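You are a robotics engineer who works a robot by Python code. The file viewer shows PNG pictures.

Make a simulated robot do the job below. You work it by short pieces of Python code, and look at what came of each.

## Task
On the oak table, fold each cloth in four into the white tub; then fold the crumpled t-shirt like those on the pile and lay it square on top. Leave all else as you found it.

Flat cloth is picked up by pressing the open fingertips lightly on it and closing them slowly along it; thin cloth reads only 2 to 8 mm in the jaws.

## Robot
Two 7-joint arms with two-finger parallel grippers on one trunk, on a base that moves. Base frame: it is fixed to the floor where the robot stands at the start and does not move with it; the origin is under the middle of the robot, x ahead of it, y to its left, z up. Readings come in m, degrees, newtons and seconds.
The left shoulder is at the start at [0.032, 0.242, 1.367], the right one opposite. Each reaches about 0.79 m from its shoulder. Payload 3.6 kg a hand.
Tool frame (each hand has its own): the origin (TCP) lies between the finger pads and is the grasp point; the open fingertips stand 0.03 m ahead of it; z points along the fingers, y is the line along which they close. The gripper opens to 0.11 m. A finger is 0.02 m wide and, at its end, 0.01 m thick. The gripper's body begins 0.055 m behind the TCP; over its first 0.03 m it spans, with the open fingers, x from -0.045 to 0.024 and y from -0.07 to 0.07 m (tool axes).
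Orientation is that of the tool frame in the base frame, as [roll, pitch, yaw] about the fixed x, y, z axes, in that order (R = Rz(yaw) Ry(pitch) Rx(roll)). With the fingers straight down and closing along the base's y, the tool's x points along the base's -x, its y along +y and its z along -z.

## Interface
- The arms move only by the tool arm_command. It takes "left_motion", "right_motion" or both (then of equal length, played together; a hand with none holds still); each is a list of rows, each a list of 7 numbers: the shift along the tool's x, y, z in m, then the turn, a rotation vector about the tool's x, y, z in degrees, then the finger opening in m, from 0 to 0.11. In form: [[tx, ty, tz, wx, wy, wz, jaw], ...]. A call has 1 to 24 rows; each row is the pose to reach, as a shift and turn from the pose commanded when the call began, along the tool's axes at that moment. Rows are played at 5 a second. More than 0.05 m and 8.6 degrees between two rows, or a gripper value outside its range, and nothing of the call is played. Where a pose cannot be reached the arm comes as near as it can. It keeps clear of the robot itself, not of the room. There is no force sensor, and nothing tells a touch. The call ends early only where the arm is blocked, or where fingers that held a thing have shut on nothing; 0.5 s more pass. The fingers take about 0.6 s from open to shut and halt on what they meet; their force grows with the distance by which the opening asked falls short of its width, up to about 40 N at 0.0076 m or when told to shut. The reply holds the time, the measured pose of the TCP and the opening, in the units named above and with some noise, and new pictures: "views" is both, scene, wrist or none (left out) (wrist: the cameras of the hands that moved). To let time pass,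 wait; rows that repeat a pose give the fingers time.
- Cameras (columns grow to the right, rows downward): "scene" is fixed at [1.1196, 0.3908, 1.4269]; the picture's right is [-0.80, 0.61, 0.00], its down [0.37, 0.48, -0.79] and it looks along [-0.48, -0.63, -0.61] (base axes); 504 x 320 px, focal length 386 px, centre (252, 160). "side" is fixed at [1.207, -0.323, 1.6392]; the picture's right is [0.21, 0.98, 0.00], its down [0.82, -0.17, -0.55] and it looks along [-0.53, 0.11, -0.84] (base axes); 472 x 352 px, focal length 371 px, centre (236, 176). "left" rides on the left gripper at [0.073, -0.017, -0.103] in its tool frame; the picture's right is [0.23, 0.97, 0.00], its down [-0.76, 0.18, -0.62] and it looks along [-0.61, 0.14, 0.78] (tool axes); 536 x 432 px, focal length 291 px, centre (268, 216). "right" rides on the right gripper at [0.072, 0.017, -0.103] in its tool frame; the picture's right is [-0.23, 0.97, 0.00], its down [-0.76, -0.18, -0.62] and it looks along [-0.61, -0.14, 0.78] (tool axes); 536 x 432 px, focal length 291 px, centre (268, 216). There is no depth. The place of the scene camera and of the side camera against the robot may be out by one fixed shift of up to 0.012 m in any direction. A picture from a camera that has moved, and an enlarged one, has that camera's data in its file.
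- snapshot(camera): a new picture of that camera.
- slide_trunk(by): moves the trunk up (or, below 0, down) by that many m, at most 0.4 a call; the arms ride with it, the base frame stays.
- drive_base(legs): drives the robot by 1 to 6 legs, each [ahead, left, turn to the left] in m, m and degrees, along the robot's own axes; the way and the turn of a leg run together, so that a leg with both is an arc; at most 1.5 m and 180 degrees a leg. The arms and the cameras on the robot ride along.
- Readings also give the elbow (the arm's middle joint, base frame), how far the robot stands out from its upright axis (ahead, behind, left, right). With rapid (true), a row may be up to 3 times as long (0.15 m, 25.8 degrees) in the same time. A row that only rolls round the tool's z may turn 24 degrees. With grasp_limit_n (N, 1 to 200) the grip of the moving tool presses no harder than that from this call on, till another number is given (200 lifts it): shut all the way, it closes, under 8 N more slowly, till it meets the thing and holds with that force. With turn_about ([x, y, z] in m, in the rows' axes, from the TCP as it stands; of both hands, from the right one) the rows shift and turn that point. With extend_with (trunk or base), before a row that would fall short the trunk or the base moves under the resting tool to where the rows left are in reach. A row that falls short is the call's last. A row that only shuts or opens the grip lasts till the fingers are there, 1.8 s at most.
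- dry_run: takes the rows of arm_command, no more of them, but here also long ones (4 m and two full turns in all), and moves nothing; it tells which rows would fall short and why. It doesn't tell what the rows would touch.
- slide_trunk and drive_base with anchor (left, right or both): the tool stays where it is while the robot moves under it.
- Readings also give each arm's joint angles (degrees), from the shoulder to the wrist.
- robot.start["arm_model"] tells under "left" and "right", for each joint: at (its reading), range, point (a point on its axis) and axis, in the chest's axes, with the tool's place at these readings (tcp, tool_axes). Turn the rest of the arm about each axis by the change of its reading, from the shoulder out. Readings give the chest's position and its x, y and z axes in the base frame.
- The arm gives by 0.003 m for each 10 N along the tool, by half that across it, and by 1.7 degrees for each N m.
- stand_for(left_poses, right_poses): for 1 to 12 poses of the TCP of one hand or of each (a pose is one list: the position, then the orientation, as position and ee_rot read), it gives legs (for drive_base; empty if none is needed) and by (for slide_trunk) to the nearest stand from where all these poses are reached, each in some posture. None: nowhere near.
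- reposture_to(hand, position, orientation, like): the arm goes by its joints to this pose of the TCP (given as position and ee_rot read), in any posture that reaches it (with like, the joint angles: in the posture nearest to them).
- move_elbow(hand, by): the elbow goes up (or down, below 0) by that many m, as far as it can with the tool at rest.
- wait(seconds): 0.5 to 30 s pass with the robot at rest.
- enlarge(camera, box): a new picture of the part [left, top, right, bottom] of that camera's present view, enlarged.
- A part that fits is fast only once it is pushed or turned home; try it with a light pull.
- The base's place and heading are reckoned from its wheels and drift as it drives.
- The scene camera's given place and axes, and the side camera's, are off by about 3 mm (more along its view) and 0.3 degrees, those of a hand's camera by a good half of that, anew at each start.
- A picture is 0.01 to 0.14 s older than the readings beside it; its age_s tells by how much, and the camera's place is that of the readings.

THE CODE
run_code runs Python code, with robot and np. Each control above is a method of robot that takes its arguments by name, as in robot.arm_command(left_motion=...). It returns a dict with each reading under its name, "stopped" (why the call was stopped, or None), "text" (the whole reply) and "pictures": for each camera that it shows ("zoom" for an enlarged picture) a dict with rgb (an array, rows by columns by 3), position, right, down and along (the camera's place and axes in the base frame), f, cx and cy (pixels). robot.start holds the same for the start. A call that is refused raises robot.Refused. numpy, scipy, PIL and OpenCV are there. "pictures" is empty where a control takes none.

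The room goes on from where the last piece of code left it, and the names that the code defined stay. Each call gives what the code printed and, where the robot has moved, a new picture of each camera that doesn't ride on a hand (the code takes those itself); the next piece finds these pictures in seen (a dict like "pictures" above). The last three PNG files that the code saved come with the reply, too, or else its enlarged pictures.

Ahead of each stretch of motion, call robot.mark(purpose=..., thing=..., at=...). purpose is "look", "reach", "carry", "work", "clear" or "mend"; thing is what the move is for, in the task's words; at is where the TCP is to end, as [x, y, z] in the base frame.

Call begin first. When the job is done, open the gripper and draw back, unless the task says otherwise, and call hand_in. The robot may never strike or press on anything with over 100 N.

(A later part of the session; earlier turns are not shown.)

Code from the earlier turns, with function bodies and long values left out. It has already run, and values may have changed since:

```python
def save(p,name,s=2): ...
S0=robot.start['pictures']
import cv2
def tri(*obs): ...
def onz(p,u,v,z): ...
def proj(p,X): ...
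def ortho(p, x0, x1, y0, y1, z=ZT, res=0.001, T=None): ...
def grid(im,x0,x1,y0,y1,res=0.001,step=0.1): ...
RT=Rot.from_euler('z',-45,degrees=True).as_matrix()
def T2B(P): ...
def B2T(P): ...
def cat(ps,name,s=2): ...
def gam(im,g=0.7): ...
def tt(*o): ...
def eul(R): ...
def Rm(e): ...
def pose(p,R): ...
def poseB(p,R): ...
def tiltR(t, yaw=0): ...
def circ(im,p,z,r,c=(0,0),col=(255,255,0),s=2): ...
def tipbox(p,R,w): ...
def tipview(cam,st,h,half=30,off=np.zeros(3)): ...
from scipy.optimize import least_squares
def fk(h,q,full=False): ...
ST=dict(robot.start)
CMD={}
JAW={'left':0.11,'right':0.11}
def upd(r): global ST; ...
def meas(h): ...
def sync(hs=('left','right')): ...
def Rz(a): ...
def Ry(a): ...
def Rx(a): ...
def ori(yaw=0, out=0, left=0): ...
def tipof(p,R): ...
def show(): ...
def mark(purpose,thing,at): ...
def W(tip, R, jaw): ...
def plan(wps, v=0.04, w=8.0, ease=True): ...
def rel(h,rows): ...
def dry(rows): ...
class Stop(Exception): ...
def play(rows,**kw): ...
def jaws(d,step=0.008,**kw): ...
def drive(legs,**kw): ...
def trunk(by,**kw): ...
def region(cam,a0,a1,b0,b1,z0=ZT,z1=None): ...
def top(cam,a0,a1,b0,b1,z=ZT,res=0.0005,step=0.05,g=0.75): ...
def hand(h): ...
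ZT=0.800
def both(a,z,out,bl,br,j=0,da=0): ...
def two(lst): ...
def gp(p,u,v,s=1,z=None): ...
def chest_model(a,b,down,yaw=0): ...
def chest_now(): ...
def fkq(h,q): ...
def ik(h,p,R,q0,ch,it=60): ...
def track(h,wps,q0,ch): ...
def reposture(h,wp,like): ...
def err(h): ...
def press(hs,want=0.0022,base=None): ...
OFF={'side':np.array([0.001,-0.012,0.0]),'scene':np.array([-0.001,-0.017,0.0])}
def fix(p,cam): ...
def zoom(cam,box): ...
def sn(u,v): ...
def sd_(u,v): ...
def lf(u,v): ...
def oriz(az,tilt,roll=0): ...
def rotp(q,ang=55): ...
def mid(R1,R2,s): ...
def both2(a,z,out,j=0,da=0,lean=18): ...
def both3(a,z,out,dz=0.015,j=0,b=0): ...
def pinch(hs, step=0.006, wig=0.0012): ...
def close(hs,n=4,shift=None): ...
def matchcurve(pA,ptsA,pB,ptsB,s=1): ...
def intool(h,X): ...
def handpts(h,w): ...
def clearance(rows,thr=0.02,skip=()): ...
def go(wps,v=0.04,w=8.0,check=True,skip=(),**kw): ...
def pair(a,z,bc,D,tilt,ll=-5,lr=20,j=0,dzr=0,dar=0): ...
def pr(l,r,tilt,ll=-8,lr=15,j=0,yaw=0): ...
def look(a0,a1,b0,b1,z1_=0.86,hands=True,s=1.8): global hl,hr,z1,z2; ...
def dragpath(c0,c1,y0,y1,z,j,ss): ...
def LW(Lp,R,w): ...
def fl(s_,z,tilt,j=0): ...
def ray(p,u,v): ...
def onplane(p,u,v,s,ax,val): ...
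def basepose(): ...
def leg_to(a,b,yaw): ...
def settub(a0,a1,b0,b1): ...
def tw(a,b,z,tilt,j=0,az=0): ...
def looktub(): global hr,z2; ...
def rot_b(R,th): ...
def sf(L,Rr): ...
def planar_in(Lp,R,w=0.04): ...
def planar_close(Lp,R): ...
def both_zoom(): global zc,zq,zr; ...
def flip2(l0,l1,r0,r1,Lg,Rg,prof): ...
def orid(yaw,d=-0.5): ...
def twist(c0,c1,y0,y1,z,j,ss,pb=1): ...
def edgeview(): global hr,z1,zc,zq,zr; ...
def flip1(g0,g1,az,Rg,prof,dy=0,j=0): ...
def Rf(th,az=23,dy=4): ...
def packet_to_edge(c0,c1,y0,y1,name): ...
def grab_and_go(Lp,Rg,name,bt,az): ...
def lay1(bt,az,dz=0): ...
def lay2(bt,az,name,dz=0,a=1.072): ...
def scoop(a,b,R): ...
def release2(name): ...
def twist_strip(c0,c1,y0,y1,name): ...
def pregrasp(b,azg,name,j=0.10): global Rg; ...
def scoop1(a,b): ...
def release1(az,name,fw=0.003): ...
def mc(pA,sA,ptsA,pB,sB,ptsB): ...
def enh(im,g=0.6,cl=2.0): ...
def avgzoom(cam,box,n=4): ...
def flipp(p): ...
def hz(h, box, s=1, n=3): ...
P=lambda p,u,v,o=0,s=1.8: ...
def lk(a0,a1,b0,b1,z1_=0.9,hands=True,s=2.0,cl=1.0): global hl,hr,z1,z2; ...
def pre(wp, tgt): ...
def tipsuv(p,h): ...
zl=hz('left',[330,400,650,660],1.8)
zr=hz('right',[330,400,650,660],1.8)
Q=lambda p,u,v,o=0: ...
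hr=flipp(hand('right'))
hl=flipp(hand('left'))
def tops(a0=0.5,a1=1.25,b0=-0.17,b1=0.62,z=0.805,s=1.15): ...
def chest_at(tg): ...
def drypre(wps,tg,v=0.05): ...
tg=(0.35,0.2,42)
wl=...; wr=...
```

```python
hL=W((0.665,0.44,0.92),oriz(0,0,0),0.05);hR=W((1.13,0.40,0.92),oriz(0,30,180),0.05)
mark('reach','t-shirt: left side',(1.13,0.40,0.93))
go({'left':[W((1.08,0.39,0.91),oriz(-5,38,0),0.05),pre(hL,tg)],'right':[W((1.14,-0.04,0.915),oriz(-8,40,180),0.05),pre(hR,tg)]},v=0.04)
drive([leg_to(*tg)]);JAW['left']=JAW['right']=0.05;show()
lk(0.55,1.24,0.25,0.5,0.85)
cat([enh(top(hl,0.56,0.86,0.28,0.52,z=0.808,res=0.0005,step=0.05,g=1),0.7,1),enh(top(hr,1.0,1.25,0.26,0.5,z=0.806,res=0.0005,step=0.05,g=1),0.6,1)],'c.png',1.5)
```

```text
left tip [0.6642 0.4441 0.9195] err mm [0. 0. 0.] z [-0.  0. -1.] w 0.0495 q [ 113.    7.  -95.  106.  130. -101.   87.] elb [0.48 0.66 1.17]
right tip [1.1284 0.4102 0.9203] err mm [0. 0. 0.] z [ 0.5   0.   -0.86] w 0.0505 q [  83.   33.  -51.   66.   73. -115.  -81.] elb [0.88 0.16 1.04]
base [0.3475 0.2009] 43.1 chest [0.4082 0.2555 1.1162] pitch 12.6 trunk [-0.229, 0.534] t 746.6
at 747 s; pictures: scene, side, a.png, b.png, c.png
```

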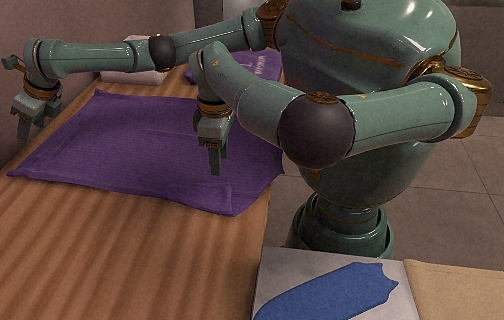

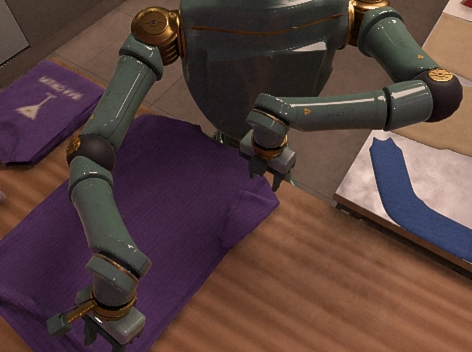

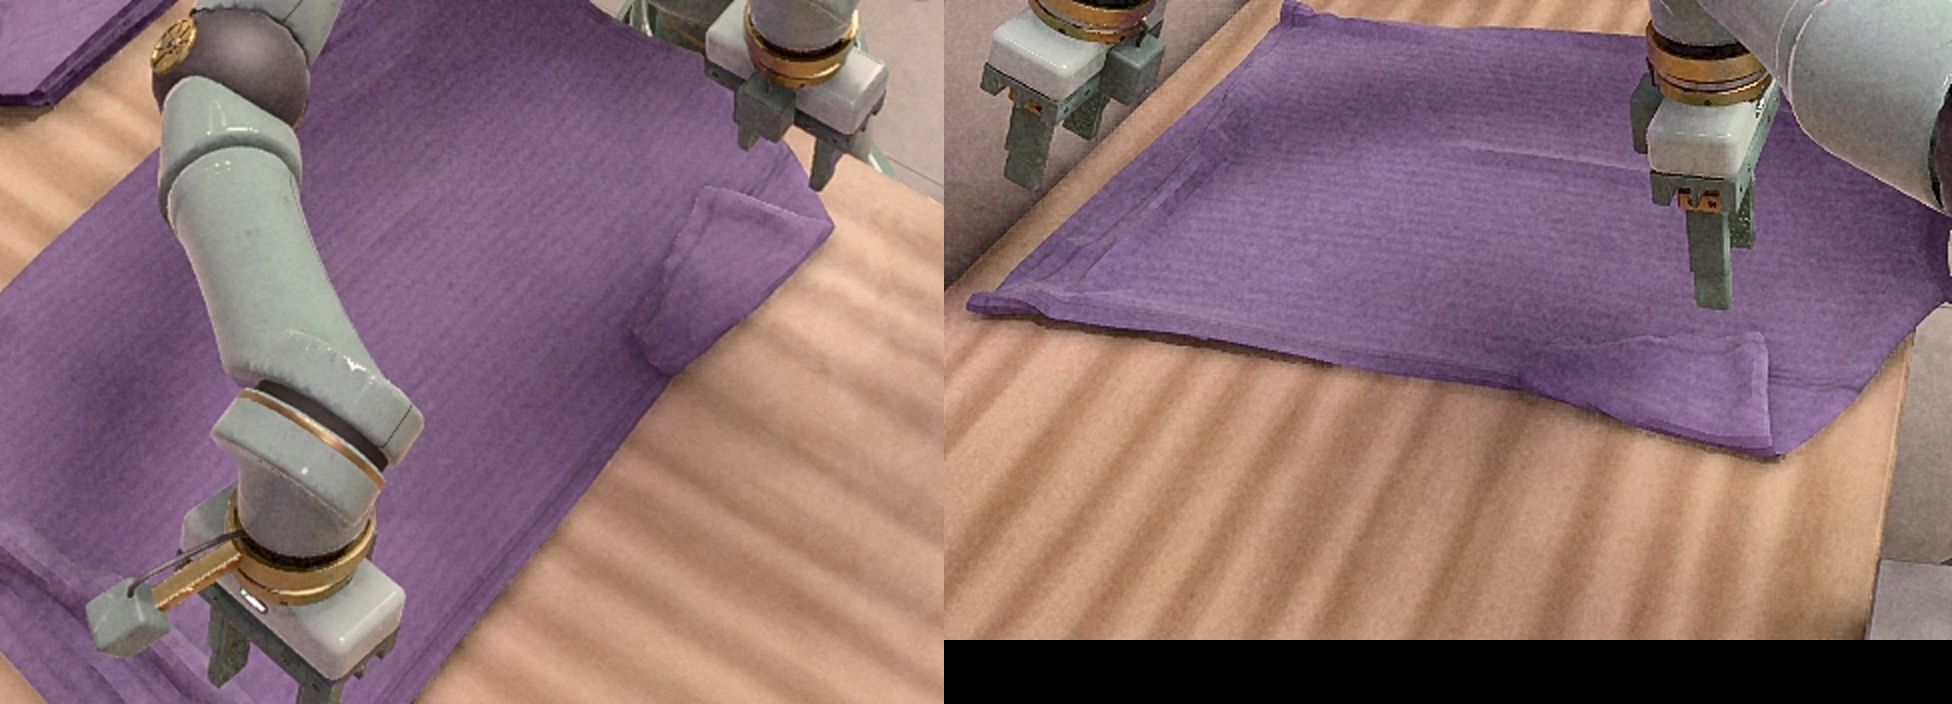

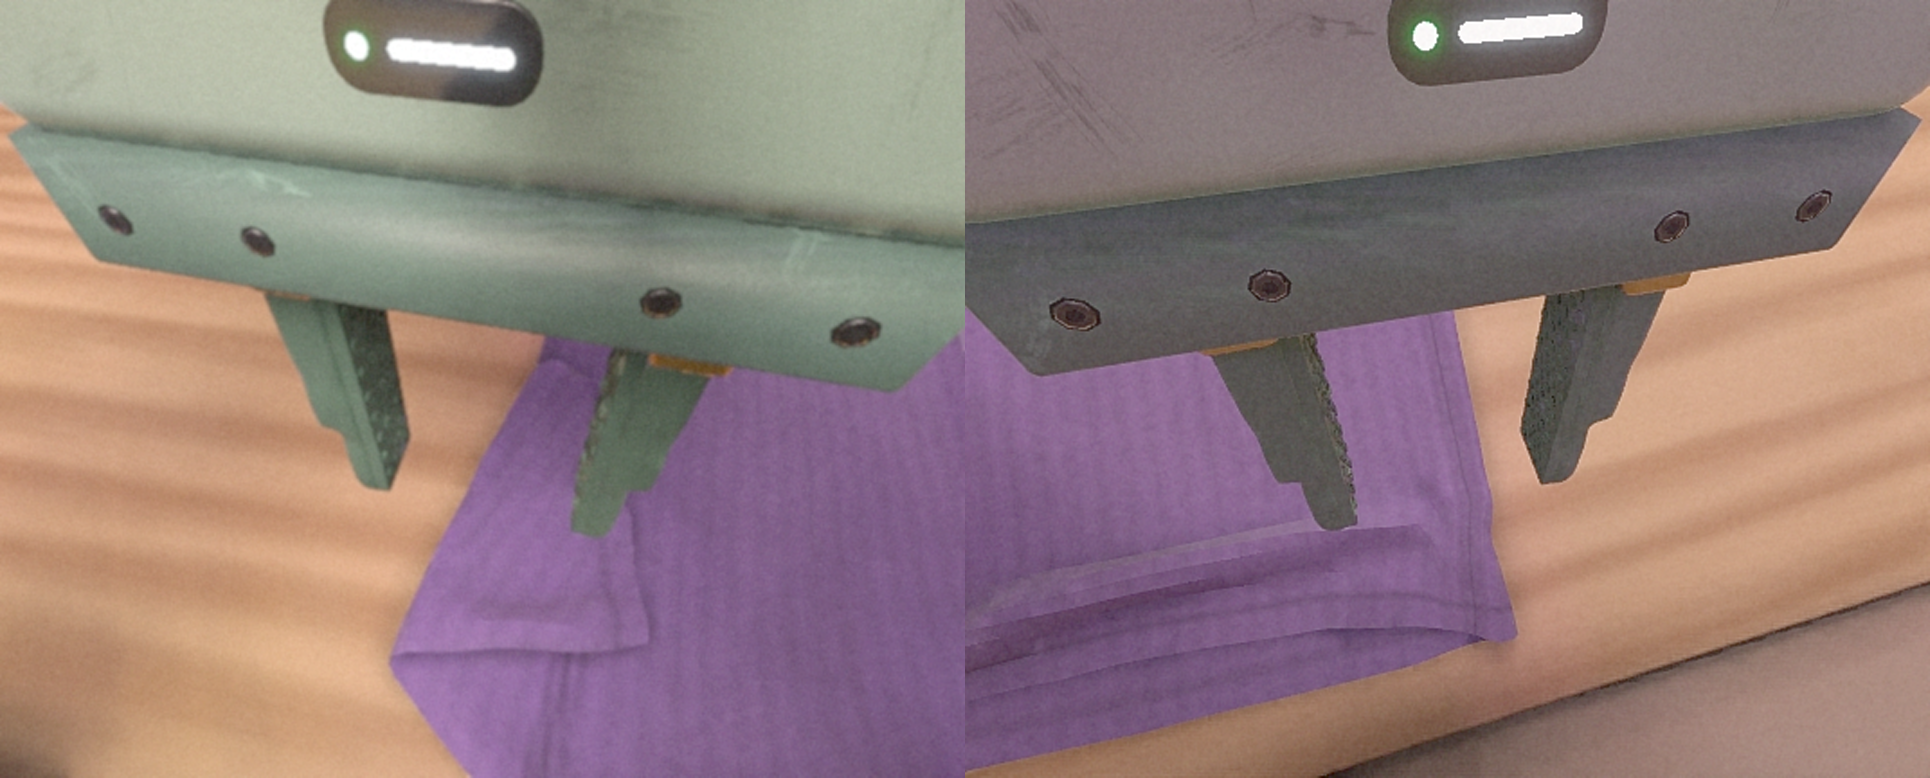

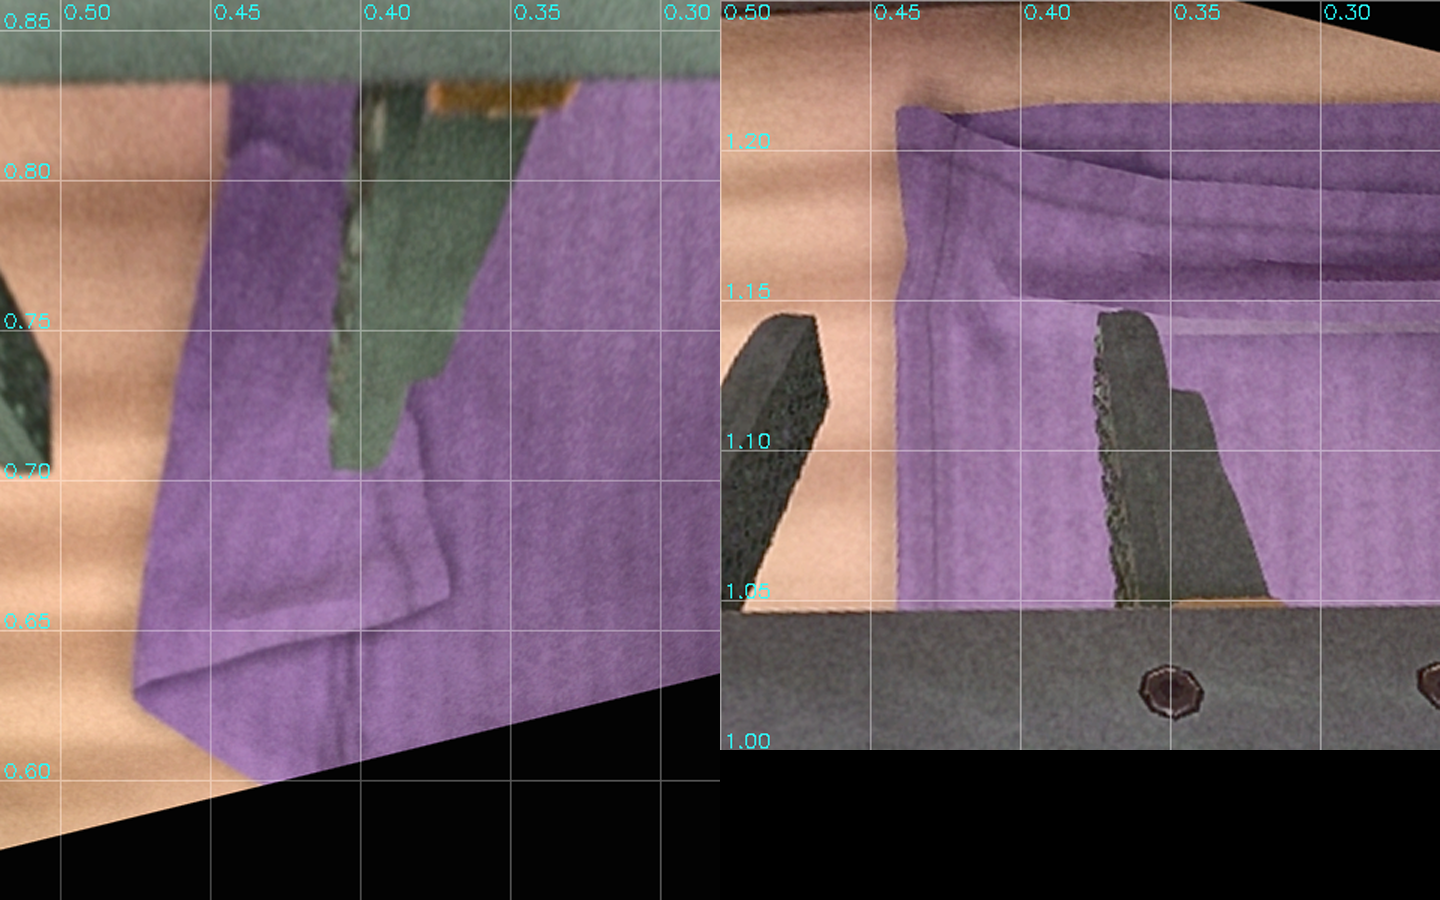

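```python
DR=np.zeros(3)   # da,db,dyaw : true table frame -> reckoned frame, turned about (0.35,0.2)
def fix(p,cam):
    p=dict(p)
    if cam in OFF:
        c=np.array([0.35,0.2,0]);Rr_=Rz(DR[2]);x=B2T(np.array(p['position']))+OFF[cam]
        p['position']=T2B(Rr_@(x-c)+c+np.array([DR[0],DR[1],0]))
        for k in ('right','down','along'): p[k]=Rr_@np.array(p[k])
    return p
def rawzoom(cam,box): return robot.enlarge(camera=cam,box=[int(round(v)) for v in box])['pictures']['zoom']
def tipzooms(half=22):
    global TZ
    TZ=[];ims=[]
    for cam in ('scene','side'):
        for h in ('left','right'):
            P_,R_=meas(h);uv=proj(fix(S0[cam],cam),T2B(tipof(P_,R_)));H,Wd=S0[cam]['rgb'].shape[:2]
            if not(0<uv[0]<Wd and 0<uv[1]<H): continue
            raw=rawzoom(cam,[max(uv[0]-half*1.5,0),max(uv[1]-half,0),min(uv[0]+half*1.5,Wd),min(uv[1]+half,H)]);p=fix(raw,cam)
            im=np.ascontiguousarray(gam(p['rgb'],0.6));w=ST[h+'_width'];t=tipof(P_,R_)
            for sy in (-1,1):
                q=[proj(p,T2B(t+R_[:,1]*sy*(w/2+dy)+R_[:,0]*dx)) for dy,dx in ((0,-0.01),(0,0.01),(0.009,0.01),(0.009,-0.01))]
                cv2.polylines(im,[np.round(np.array(q)*16).astype(np.int32)],True,(255,255,0),1,cv2.LINE_AA,4)
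            TZ.append((cam,h,raw));ims.append(im)
    cat(ims[:2],'a.png',1.8)
    if ims[2:]: cat(ims[2:],'b.png',1.8)
tipzooms();print([(c,h) for c,h,_ in TZ])
```

```text
[('scene', 'left'), ('scene', 'right'), ('side', 'left')]
at 747 s; pictures: a.png, b.png
```

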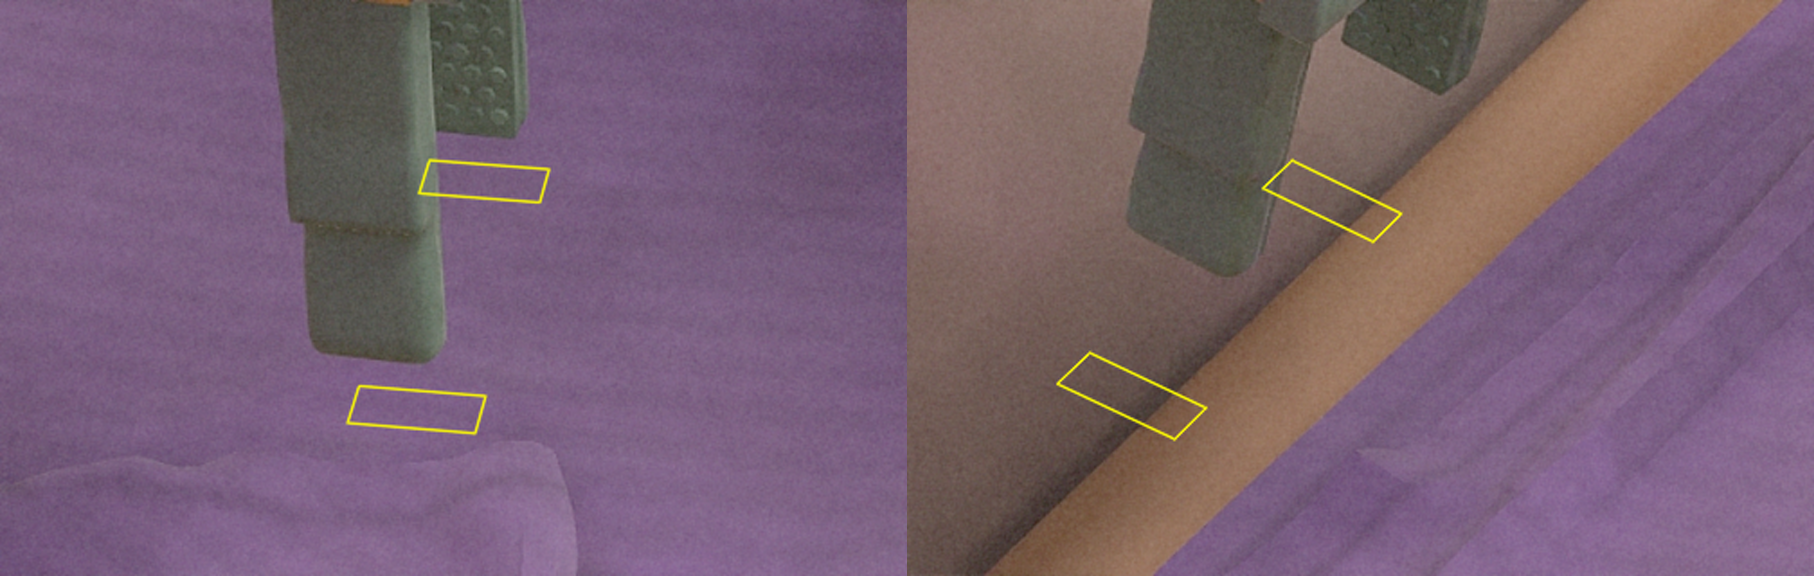

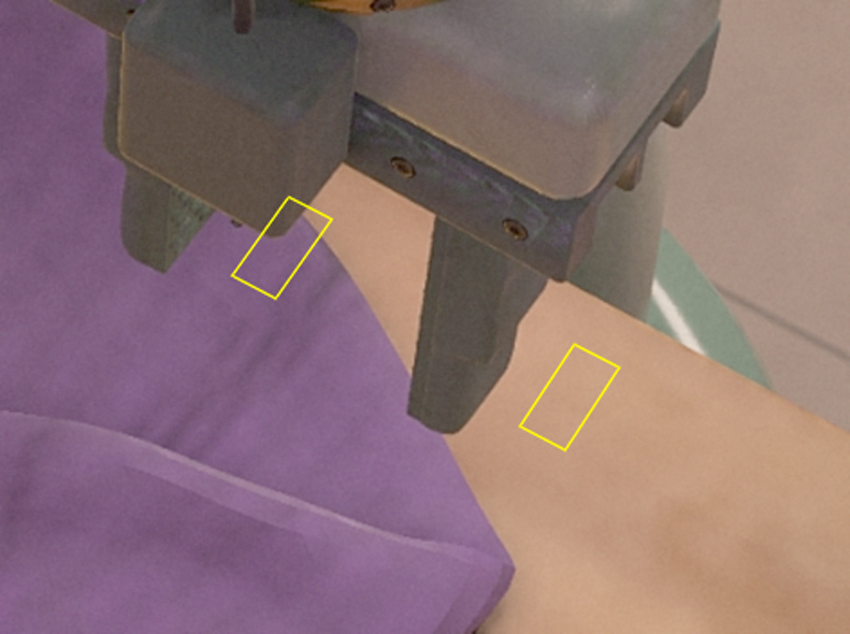

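```python
def fitDR(pairs,s=1.8):
    global DR
    # pairs: (index in TZ, predicted uv, actual uv) in the shown pictures
    obs=[]
    for i,pu,au in pairs:
        cam,h,raw=TZ[i];off=0 if i%2==0 else TZ[i-1][2]['rgb'].shape[1]*s
        z=tipof(*meas(h))[2];X=onz(fix(raw,cam),(pu[0]-off)/s,pu[1]/s,z);obs.append((cam,raw,X,(au[0]-off)/s,au[1]/s))
    def f(x):
        global DR
        DR=x;return np.concatenate([(onz(fix(raw,cam),u,v,X[2])-X)[:2] for cam,raw,X,u,v in obs])
    r=least_squares(f,DR.copy());DR=r.x;print('DR',DR,'res mm',np.round(r.fun*1000,1))
fitDR([(0,(411,429),(375,358)),(0,(540,202),(514,138)),(1,(1116,411),(1181,254)),(1,(1373,241),(1440,96)),(2,(520,426),(409,411)),(2,(275,298),(165,273))])
tops(0.5,1.25,-0.15,0.55,s=1.3)
```

```text
DR [ 0.0026 -0.0009  3.3389] res mm [-1.9  4.  -1.3  2.1  5.1 -4.7  4.4 -6.4 -3.1  3.5 -3.2  1.7]
at 747 s; pictures: c.png
```

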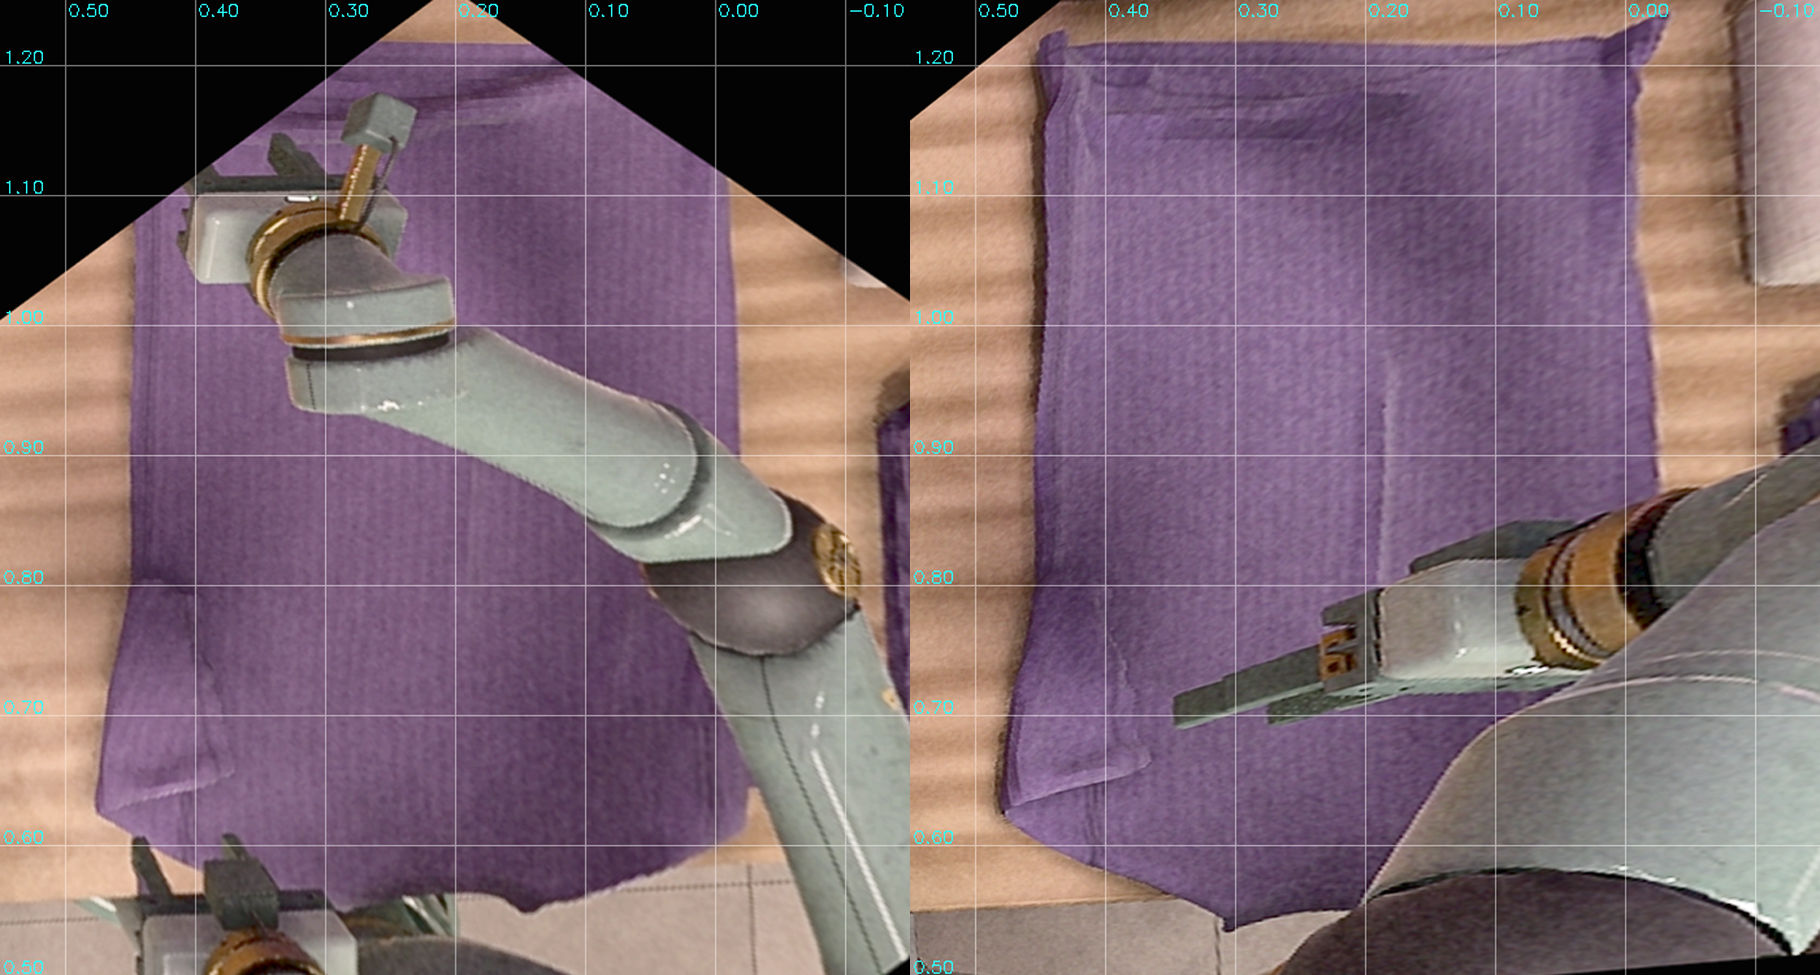

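```python
RT0=RT.copy();T0=np.zeros(3);FR=np.zeros(3);CC=np.array([0.35,0.2,0])
def T2B(P): return np.asarray(P,float)@RT.T+T0
def B2T(P): return (np.asarray(P,float)-T0)@RT
def setframe(x):
    global RT,T0,FR
    old={h:(T2B(CMD[h][0]),RT@CMD[h][1]) for h in CMD}
    FR=np.array(x,float);RT=RT0@Rz(FR[2]);T0=RT0@(CC+np.array([FR[0],FR[1],0])-Rz(FR[2])@CC)
    for h in old: CMD[h]=(B2T(old[h][0]),RT.T@old[h][1])
def fix(p,cam):
    p=dict(p)
    if cam in OFF:
        p['position']=T2B(RT0.T@np.array(p['position'])+OFF[cam])
        for k in ('right','down','along'): p[k]=RT@RT0.T@np.array(p[k])
    return p
def region(cam,a0,a1,b0,b1,z0=ZT,z1=None):
    P_=T2B([[a,b,z] for a in (a0,a1) for b in (b0,b1) for z in (z0,z1 or z0)])
    uv=proj(fix(S0[cam],cam),P_);H,Wd=S0[cam]['rgb'].shape[:2]
    lo=np.maximum(uv.min(0)-2,0);hi=np.minimum(uv.max(0)+2,[Wd,H])
    return zoom(cam,[lo[0],lo[1],hi[0],hi[1]])
def basepose():
    x=ST['robot x, y, heading'];p=B2T([x[0],x[1],0]);return p[0],p[1],x[2]+45-FR[2]
def show():
    for h in ('left','right'):
        p,R=meas(h);e=p-CMD[h][0]
        print(h,'tip',tipof(p,R),'err mm',np.round(e*1000,1),'z',np.round(R[:,2],2),'w',ST[h+'_width'],'q',np.round(ST[h+'_joint angles']),'elb',np.round(B2T(ST[h+'_elbow']),2))
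    print('base',np.round(basepose(),3),'chest',B2T(ST['chest position']),'trunk',ST['trunk travel left (down, up)'],'t',ST['time'])
def fitDR(pairs,s=1.8,prior=0.0):
    obs=[];x0=FR.copy()
    for i,pu,au in pairs:
        cam,h,raw=TZ[i];off=0 if i%2==0 else TZ[i-1][2]['rgb'].shape[1]*s
        z=tipof(*meas(h))[2];X=onz(fix(raw,cam),(pu[0]-off)/s,pu[1]/s,z);obs.append((cam,raw,X,(au[0]-off)/s,au[1]/s))
    def f(x):
        setframe(x);return np.concatenate([(onz(fix(raw,cam),u,v,X[2])-X)[:2] for cam,raw,X,u,v in obs]+[prior*(x-x0)[:2]])
    r=least_squares(f,x0);setframe(r.x);print('FR',FR,'res mm',np.round(r.fun*1000,1))
setframe([0.002,0.001,2.9])
show()
hl=flipp(hand('left'));hr=flipp(hand('right'))
cat([enh(top(hl,0.56,0.86,0.28,0.52,z=0.808,res=0.0005,step=0.05,g=1),0.7,1),enh(top(hr,1.0,1.28,0.24,0.48,z=0.806,res=0.0005,step=0.05,g=1),0.6,1)],'b.png',1.5)
tops(0.5,1.28,-0.17,0.55,s=1.3)
```

```text
left tip [0.6741 0.427  0.9195] err mm [0. 0. 0.] z [ 0.  0. -1.] w 0.0495 q [ 113.    7.  -95.  106.  130. -101.   87.] elb [0.5  0.65 1.17]
right tip [1.136  0.3696 0.9203] err mm [0. 0. 0.] z [ 0.5  -0.02 -0.86] w 0.0505 q [  83.   33.  -51.   66.   73. -115.  -81.] elb [0.88 0.14 1.04]
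base [ 0.346  0.2   40.2  ] chest [0.4089 0.2516 1.1162] trunk [-0.229, 0.534] t 746.6
at 747 s; pictures: b.png, c.png
```

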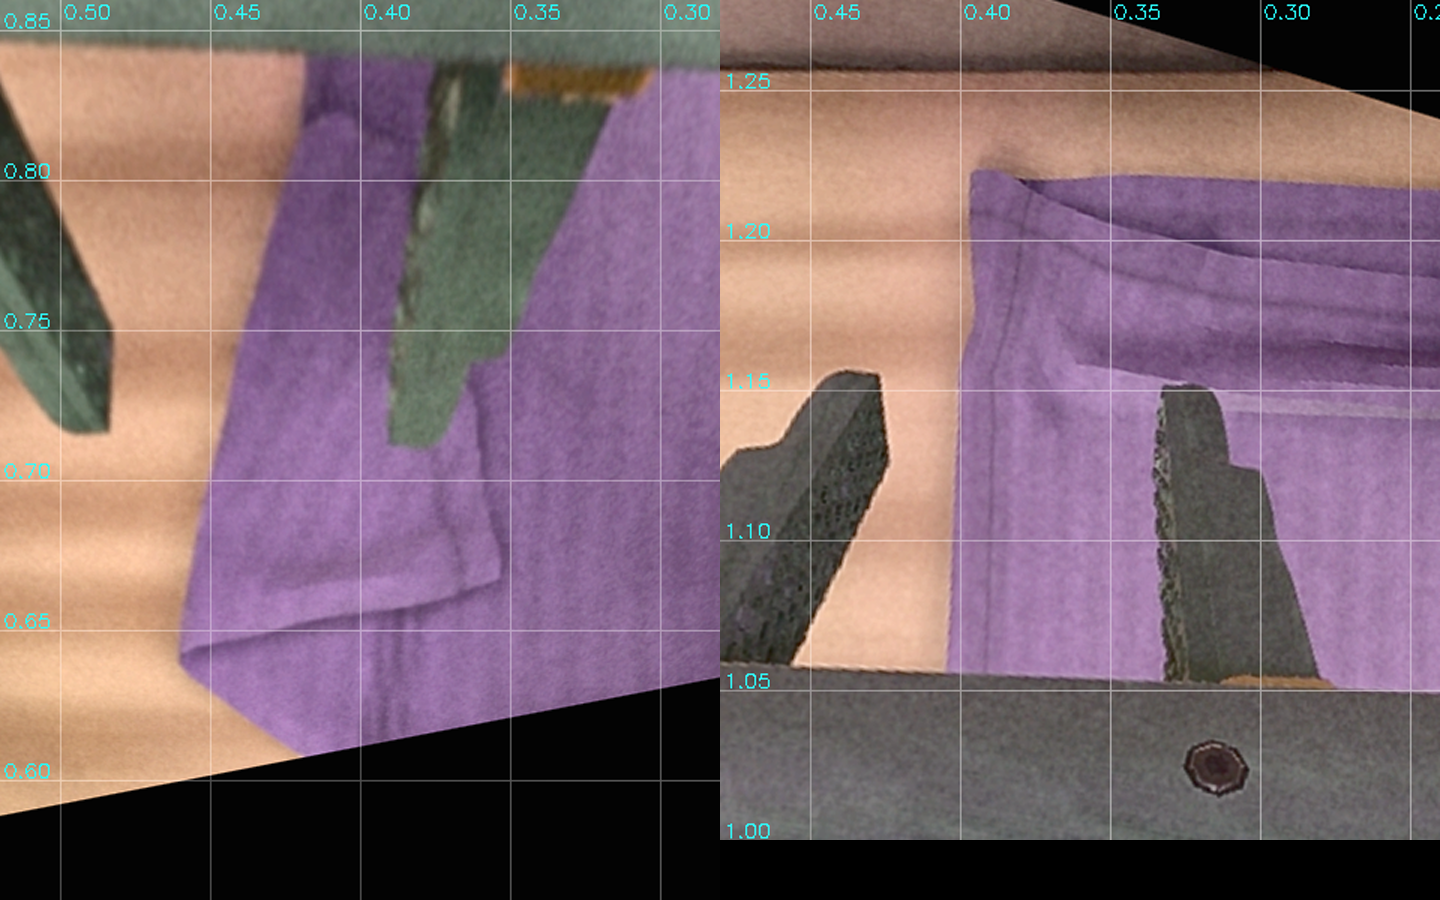

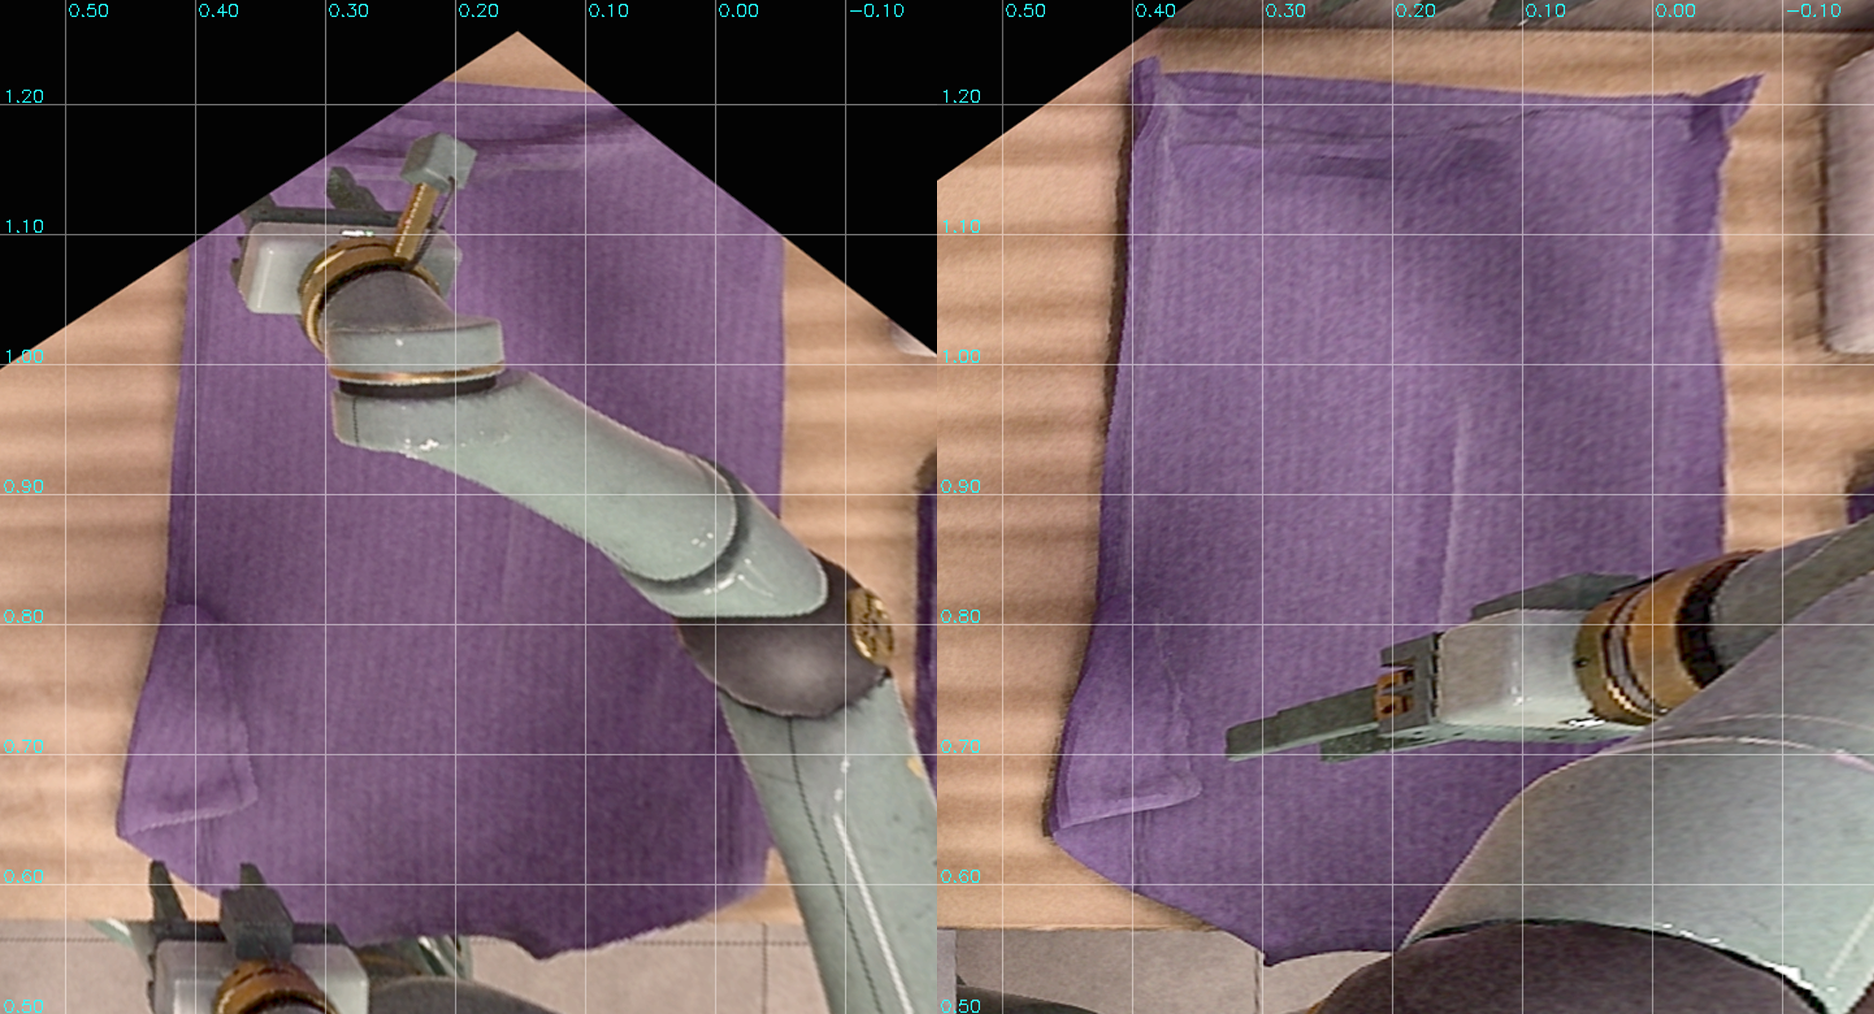

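```python
RL=oriz(-8,0,0);RR=oriz(-2,28,180)
mark('reach','t-shirt: left side',(0.66,0.44,0.83))
wl=[W((0.66,0.441,0.835),RL,0.044),W((0.659,0.441,0.7995),RL,0.044)]
wr=[W((1.185,0.386,0.84),RR,0.036),W((1.199,0.386,0.8045),RR,0.036)]
go({'left':wl,'right':wr},v=[0.028,0.012]);print(err('left'),err('right'))
press(['left','right'],0.0014)
def pinch2(sh,step=0.007):
    n=int(np.ceil(max(JAW[h] for h in sh)/step))
    rows={h:[(CMD[h][0]+np.array(sh[h])*s_,CMD[h][1],JAW[h]*(1-s_)) for s_ in np.arange(1,n+1)/n] for h in sh}
    play(rows);print('pinch',{h:ST[h+'_width'] for h in sh},ST['time'])
pinch2({'left':(-0.002,-0.016,0),'right':(0,-0.012,0)})
def gripview():
    global zl,zr
    zl=hz('left',[300,380,680,680],1.8);zr=hz('right',[300,380,680,680],1.8)
    cat([enh(zl['rgb'],0.7,1.5),enh(zr['rgb'],0.6,1.5)],'a.png',1.8)
gripview()
```

```text
right hand would fall short: row 7, 8 (row 7: the arm is stretched; short by 0.009 m and 0.0 degrees; the last pose is in reach with the trunk moved by -0.15 m; with extend_with the robot looks for a place from which the rows are in reach)
Traceback (most recent call last):
  File "code249", line 6, in <module>
    go({'left':wl,'right':wr},v=[0.028,0.012]);print(err('left'),err('right'))
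    ~~^^^^^^^^^^^^^^^^^^^^^^^^^^^^^^^^^^^^^^^^
  File "code89", line 38, in go
    if 'every row is in reach' not in t: print(t);raise Stop('dry run')
                                                  ^^^^^^^^^^^^^^^^^^^^^
Stop: dry run
at 747 s; pictures: scene, side
```

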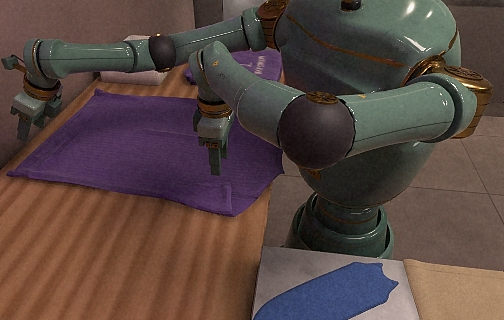

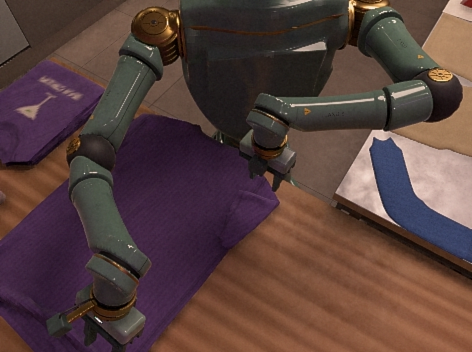

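```python
RR=oriz(2,38,180)
wr=[W((1.18,0.385,0.84),RR,0.036),W((1.200,0.386,0.806),RR,0.036)]
go({'left':wl,'right':wr},v=[0.028,0.012]);print(err('left'),err('right'))
press(['left','right'],0.0014)
def pinch2(sh,step=0.007):
    n=int(np.ceil(max(JAW[h] for h in sh)/step))
    rows={h:[(CMD[h][0]+np.array(sh[h])*s_,CMD[h][1],JAW[h]*(1-s_)) for s_ in np.arange(1,n+1)/n] for h in sh}
    play(rows);print('pinch',{h:ST[h+'_width'] for h in sh},ST['time'])
pinch2({'left':(-0.002,-0.016,0),'right':(0,-0.012,0)})
def gripview():
    global zl,zr
    zl=hz('left',[300,380,680,680],1.8);zr=hz('right',[300,380,680,680],1.8)
    cat([enh(zl['rgb'],0.7,1.5),enh(zr['rgb'],0.6,1.5)],'a.png',1.8)
gripview();show()
```

```text
[ 0.0003 -0.0001  0.0032] [-0.0002 -0.0003  0.0004]
press {'left': (np.float64(0.7995), np.float64(3.1)), 'right': (np.float64(0.8037), np.float64(0.8))}
pinch {'left': 0.0063, 'right': 0.0023} 751.6
left tip [0.658  0.4258 0.8028] err mm [0.9 0.7 3.3] z [ 0.01  0.   -1.  ] w 0.0063 q [  97.    8. -101.  108.  110.  -96.   83.] elb [0.5  0.66 1.08]
right tip [1.1993 0.3739 0.8043] err mm [-0.6 -0.1  0.7] z [ 0.61  0.02 -0.79] w 0.0023 q [  78.   27.  -58.   43.   51.  -75. -102.] elb [0.86 0.16 1.01]
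base [ 0.345  0.2   40.2  ] chest [0.4089 0.2514 1.1152] trunk [-0.229, 0.534] t 751.6
at 752 s; pictures: scene, side, a.png
```

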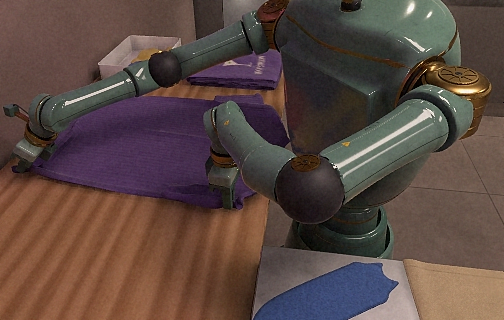

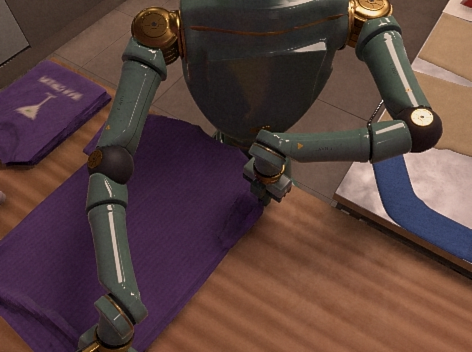

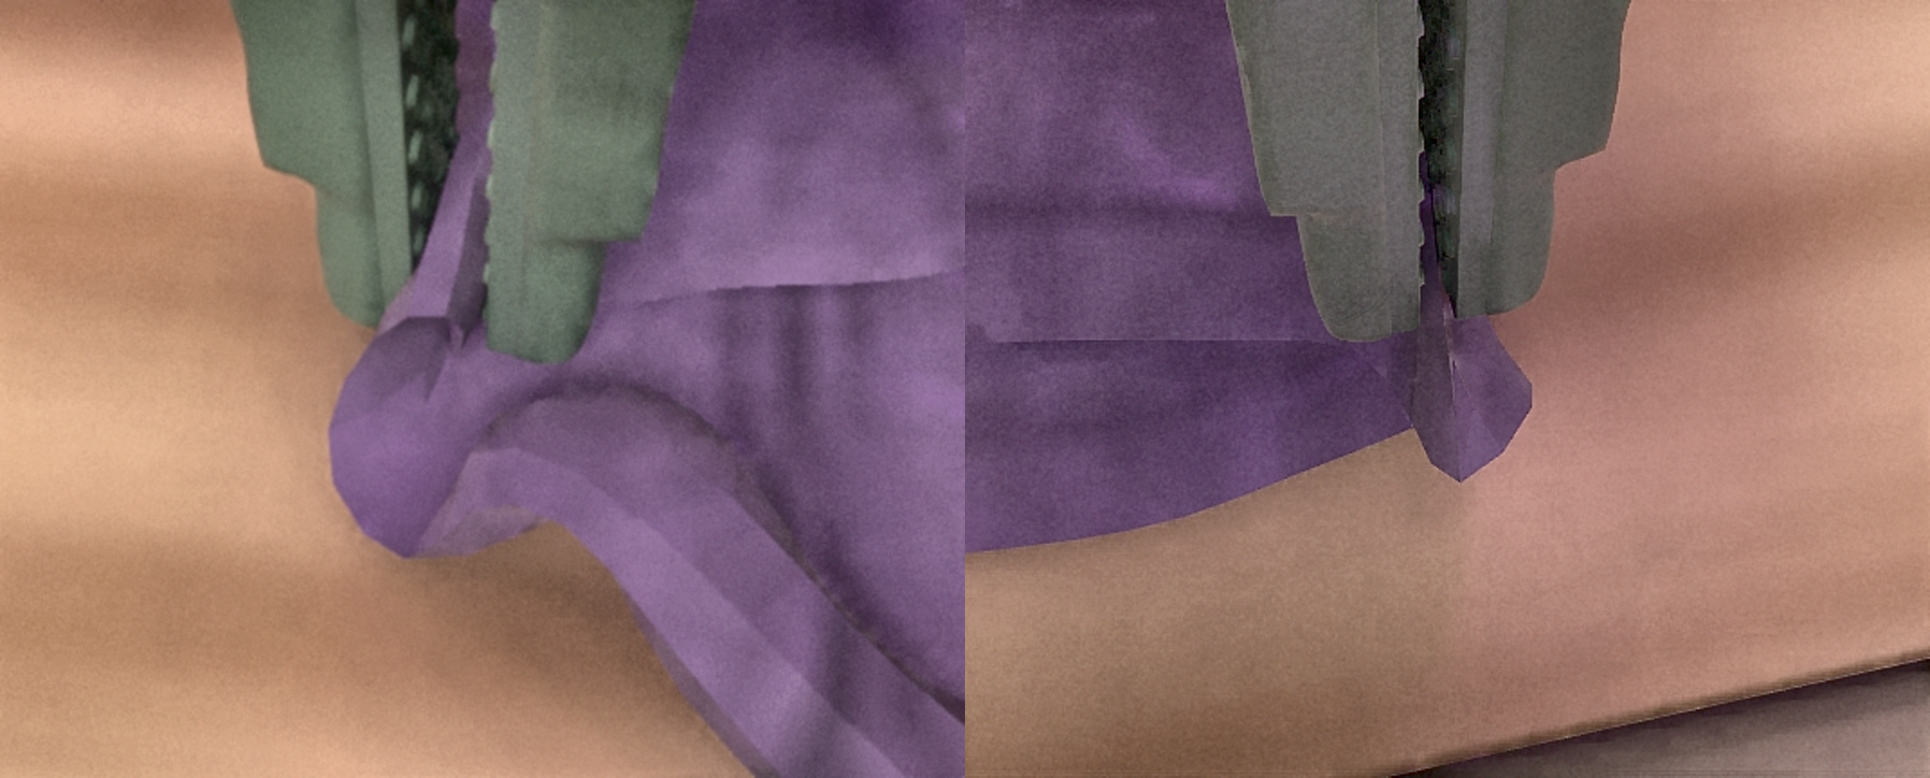

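```python
def arc(p0,p1,h,R0_,R1_,ss=(0.06,0.2,0.38,0.58,0.78,0.92,1.0),hs=(0.3,0.65,0.92,1.0,0.8,0.45,0)):
    p0,p1=np.array(p0),np.array(p1)
    return [W(p0+(p1-p0)*s_+np.array([0,0,h*k]),mid(R0_,R1_,s_),0) for s_,k in zip(ss,hs)]
wl=arc((0.657,0.425,0.803),(0.652,0.279,0.824),0.05,RL,Rx(8)@oriz(-4,0,0))
wr=arc((1.200,0.374,0.805),(1.197,0.279,0.822),0.034,RR,Rx(32)@oriz(-2,34,180))
mark('work','t-shirt: fold the left side in',(0.652,0.279,0.854))
go({'left':wl,'right':wr},v=0.018,w=6);show()
lk(0.55,1.24,0.2,0.45,0.85);tops(0.5,1.28,-0.17,0.55,z=0.81,s=1.2)
```

```text
left hand would fall short: row 11, 12, 13, 14 (row 11: the arm would meet the robot's body; short by 0.015 m and 1.0 degrees; the last pose is in reach with the trunk moved by 0.05 m; with extend_with the robot looks for a place from which the rows are in reach)
Traceback (most recent call last):
  File "code251", line 8, in <module>
    go({'left':wl,'right':wr},v=0.018,w=6);show()
    ~~^^^^^^^^^^^^^^^^^^^^^^^^^^^^^^^^^^^^
  File "code89", line 38, in go
    if 'every row is in reach' not in t: print(t);raise Stop('dry run')
                                                  ^^^^^^^^^^^^^^^^^^^^^
Stop: dry run
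at 752 s; pictures: scene, side
```

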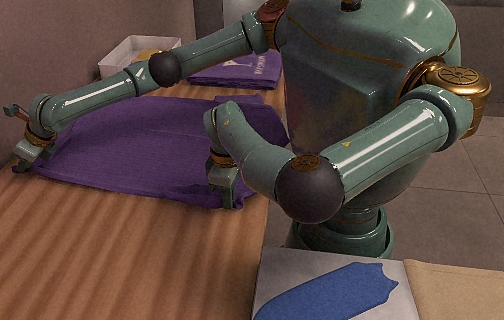

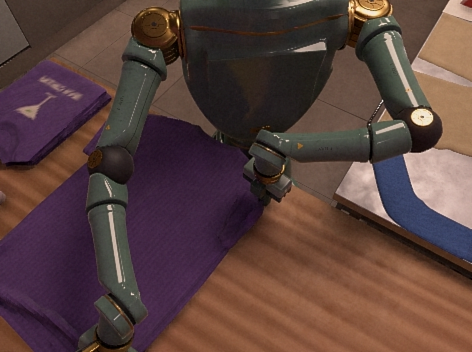

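```python
wl=arc((0.657,0.425,0.803),(0.654,0.279,0.824),0.05,RL,Rx(3)@oriz(-6,-12,0))
go({'left':wl,'right':wr},v=0.018,w=6);show()
lk(0.55,1.24,0.2,0.45,0.85);tops(0.5,1.28,-0.17,0.55,z=0.81,s=1.2)
```

```text
left tip [0.6536 0.2792 0.8242] err mm [-0.6  0.2  0.2] z [-0.2   0.07 -0.98] w 0.004 q [ 103.  -23. -104.   88.  132. -101.   94.] elb [0.57 0.51 1.11]
right tip [1.1968 0.2782 0.8225] err mm [-0.2 -0.9  0.5] z [ 0.56  0.42 -0.71] w 0.0023 q [  58.   54.  -42.   71.   70.  -54. -104.] elb [ 0.85 -0.    0.99]
base [ 0.345  0.2   40.2  ] chest [0.4089 0.2513 1.1168] trunk [-0.229, 0.534] t 754.9
at 755 s; pictures: scene, side, a.png, b.png, c.png
```

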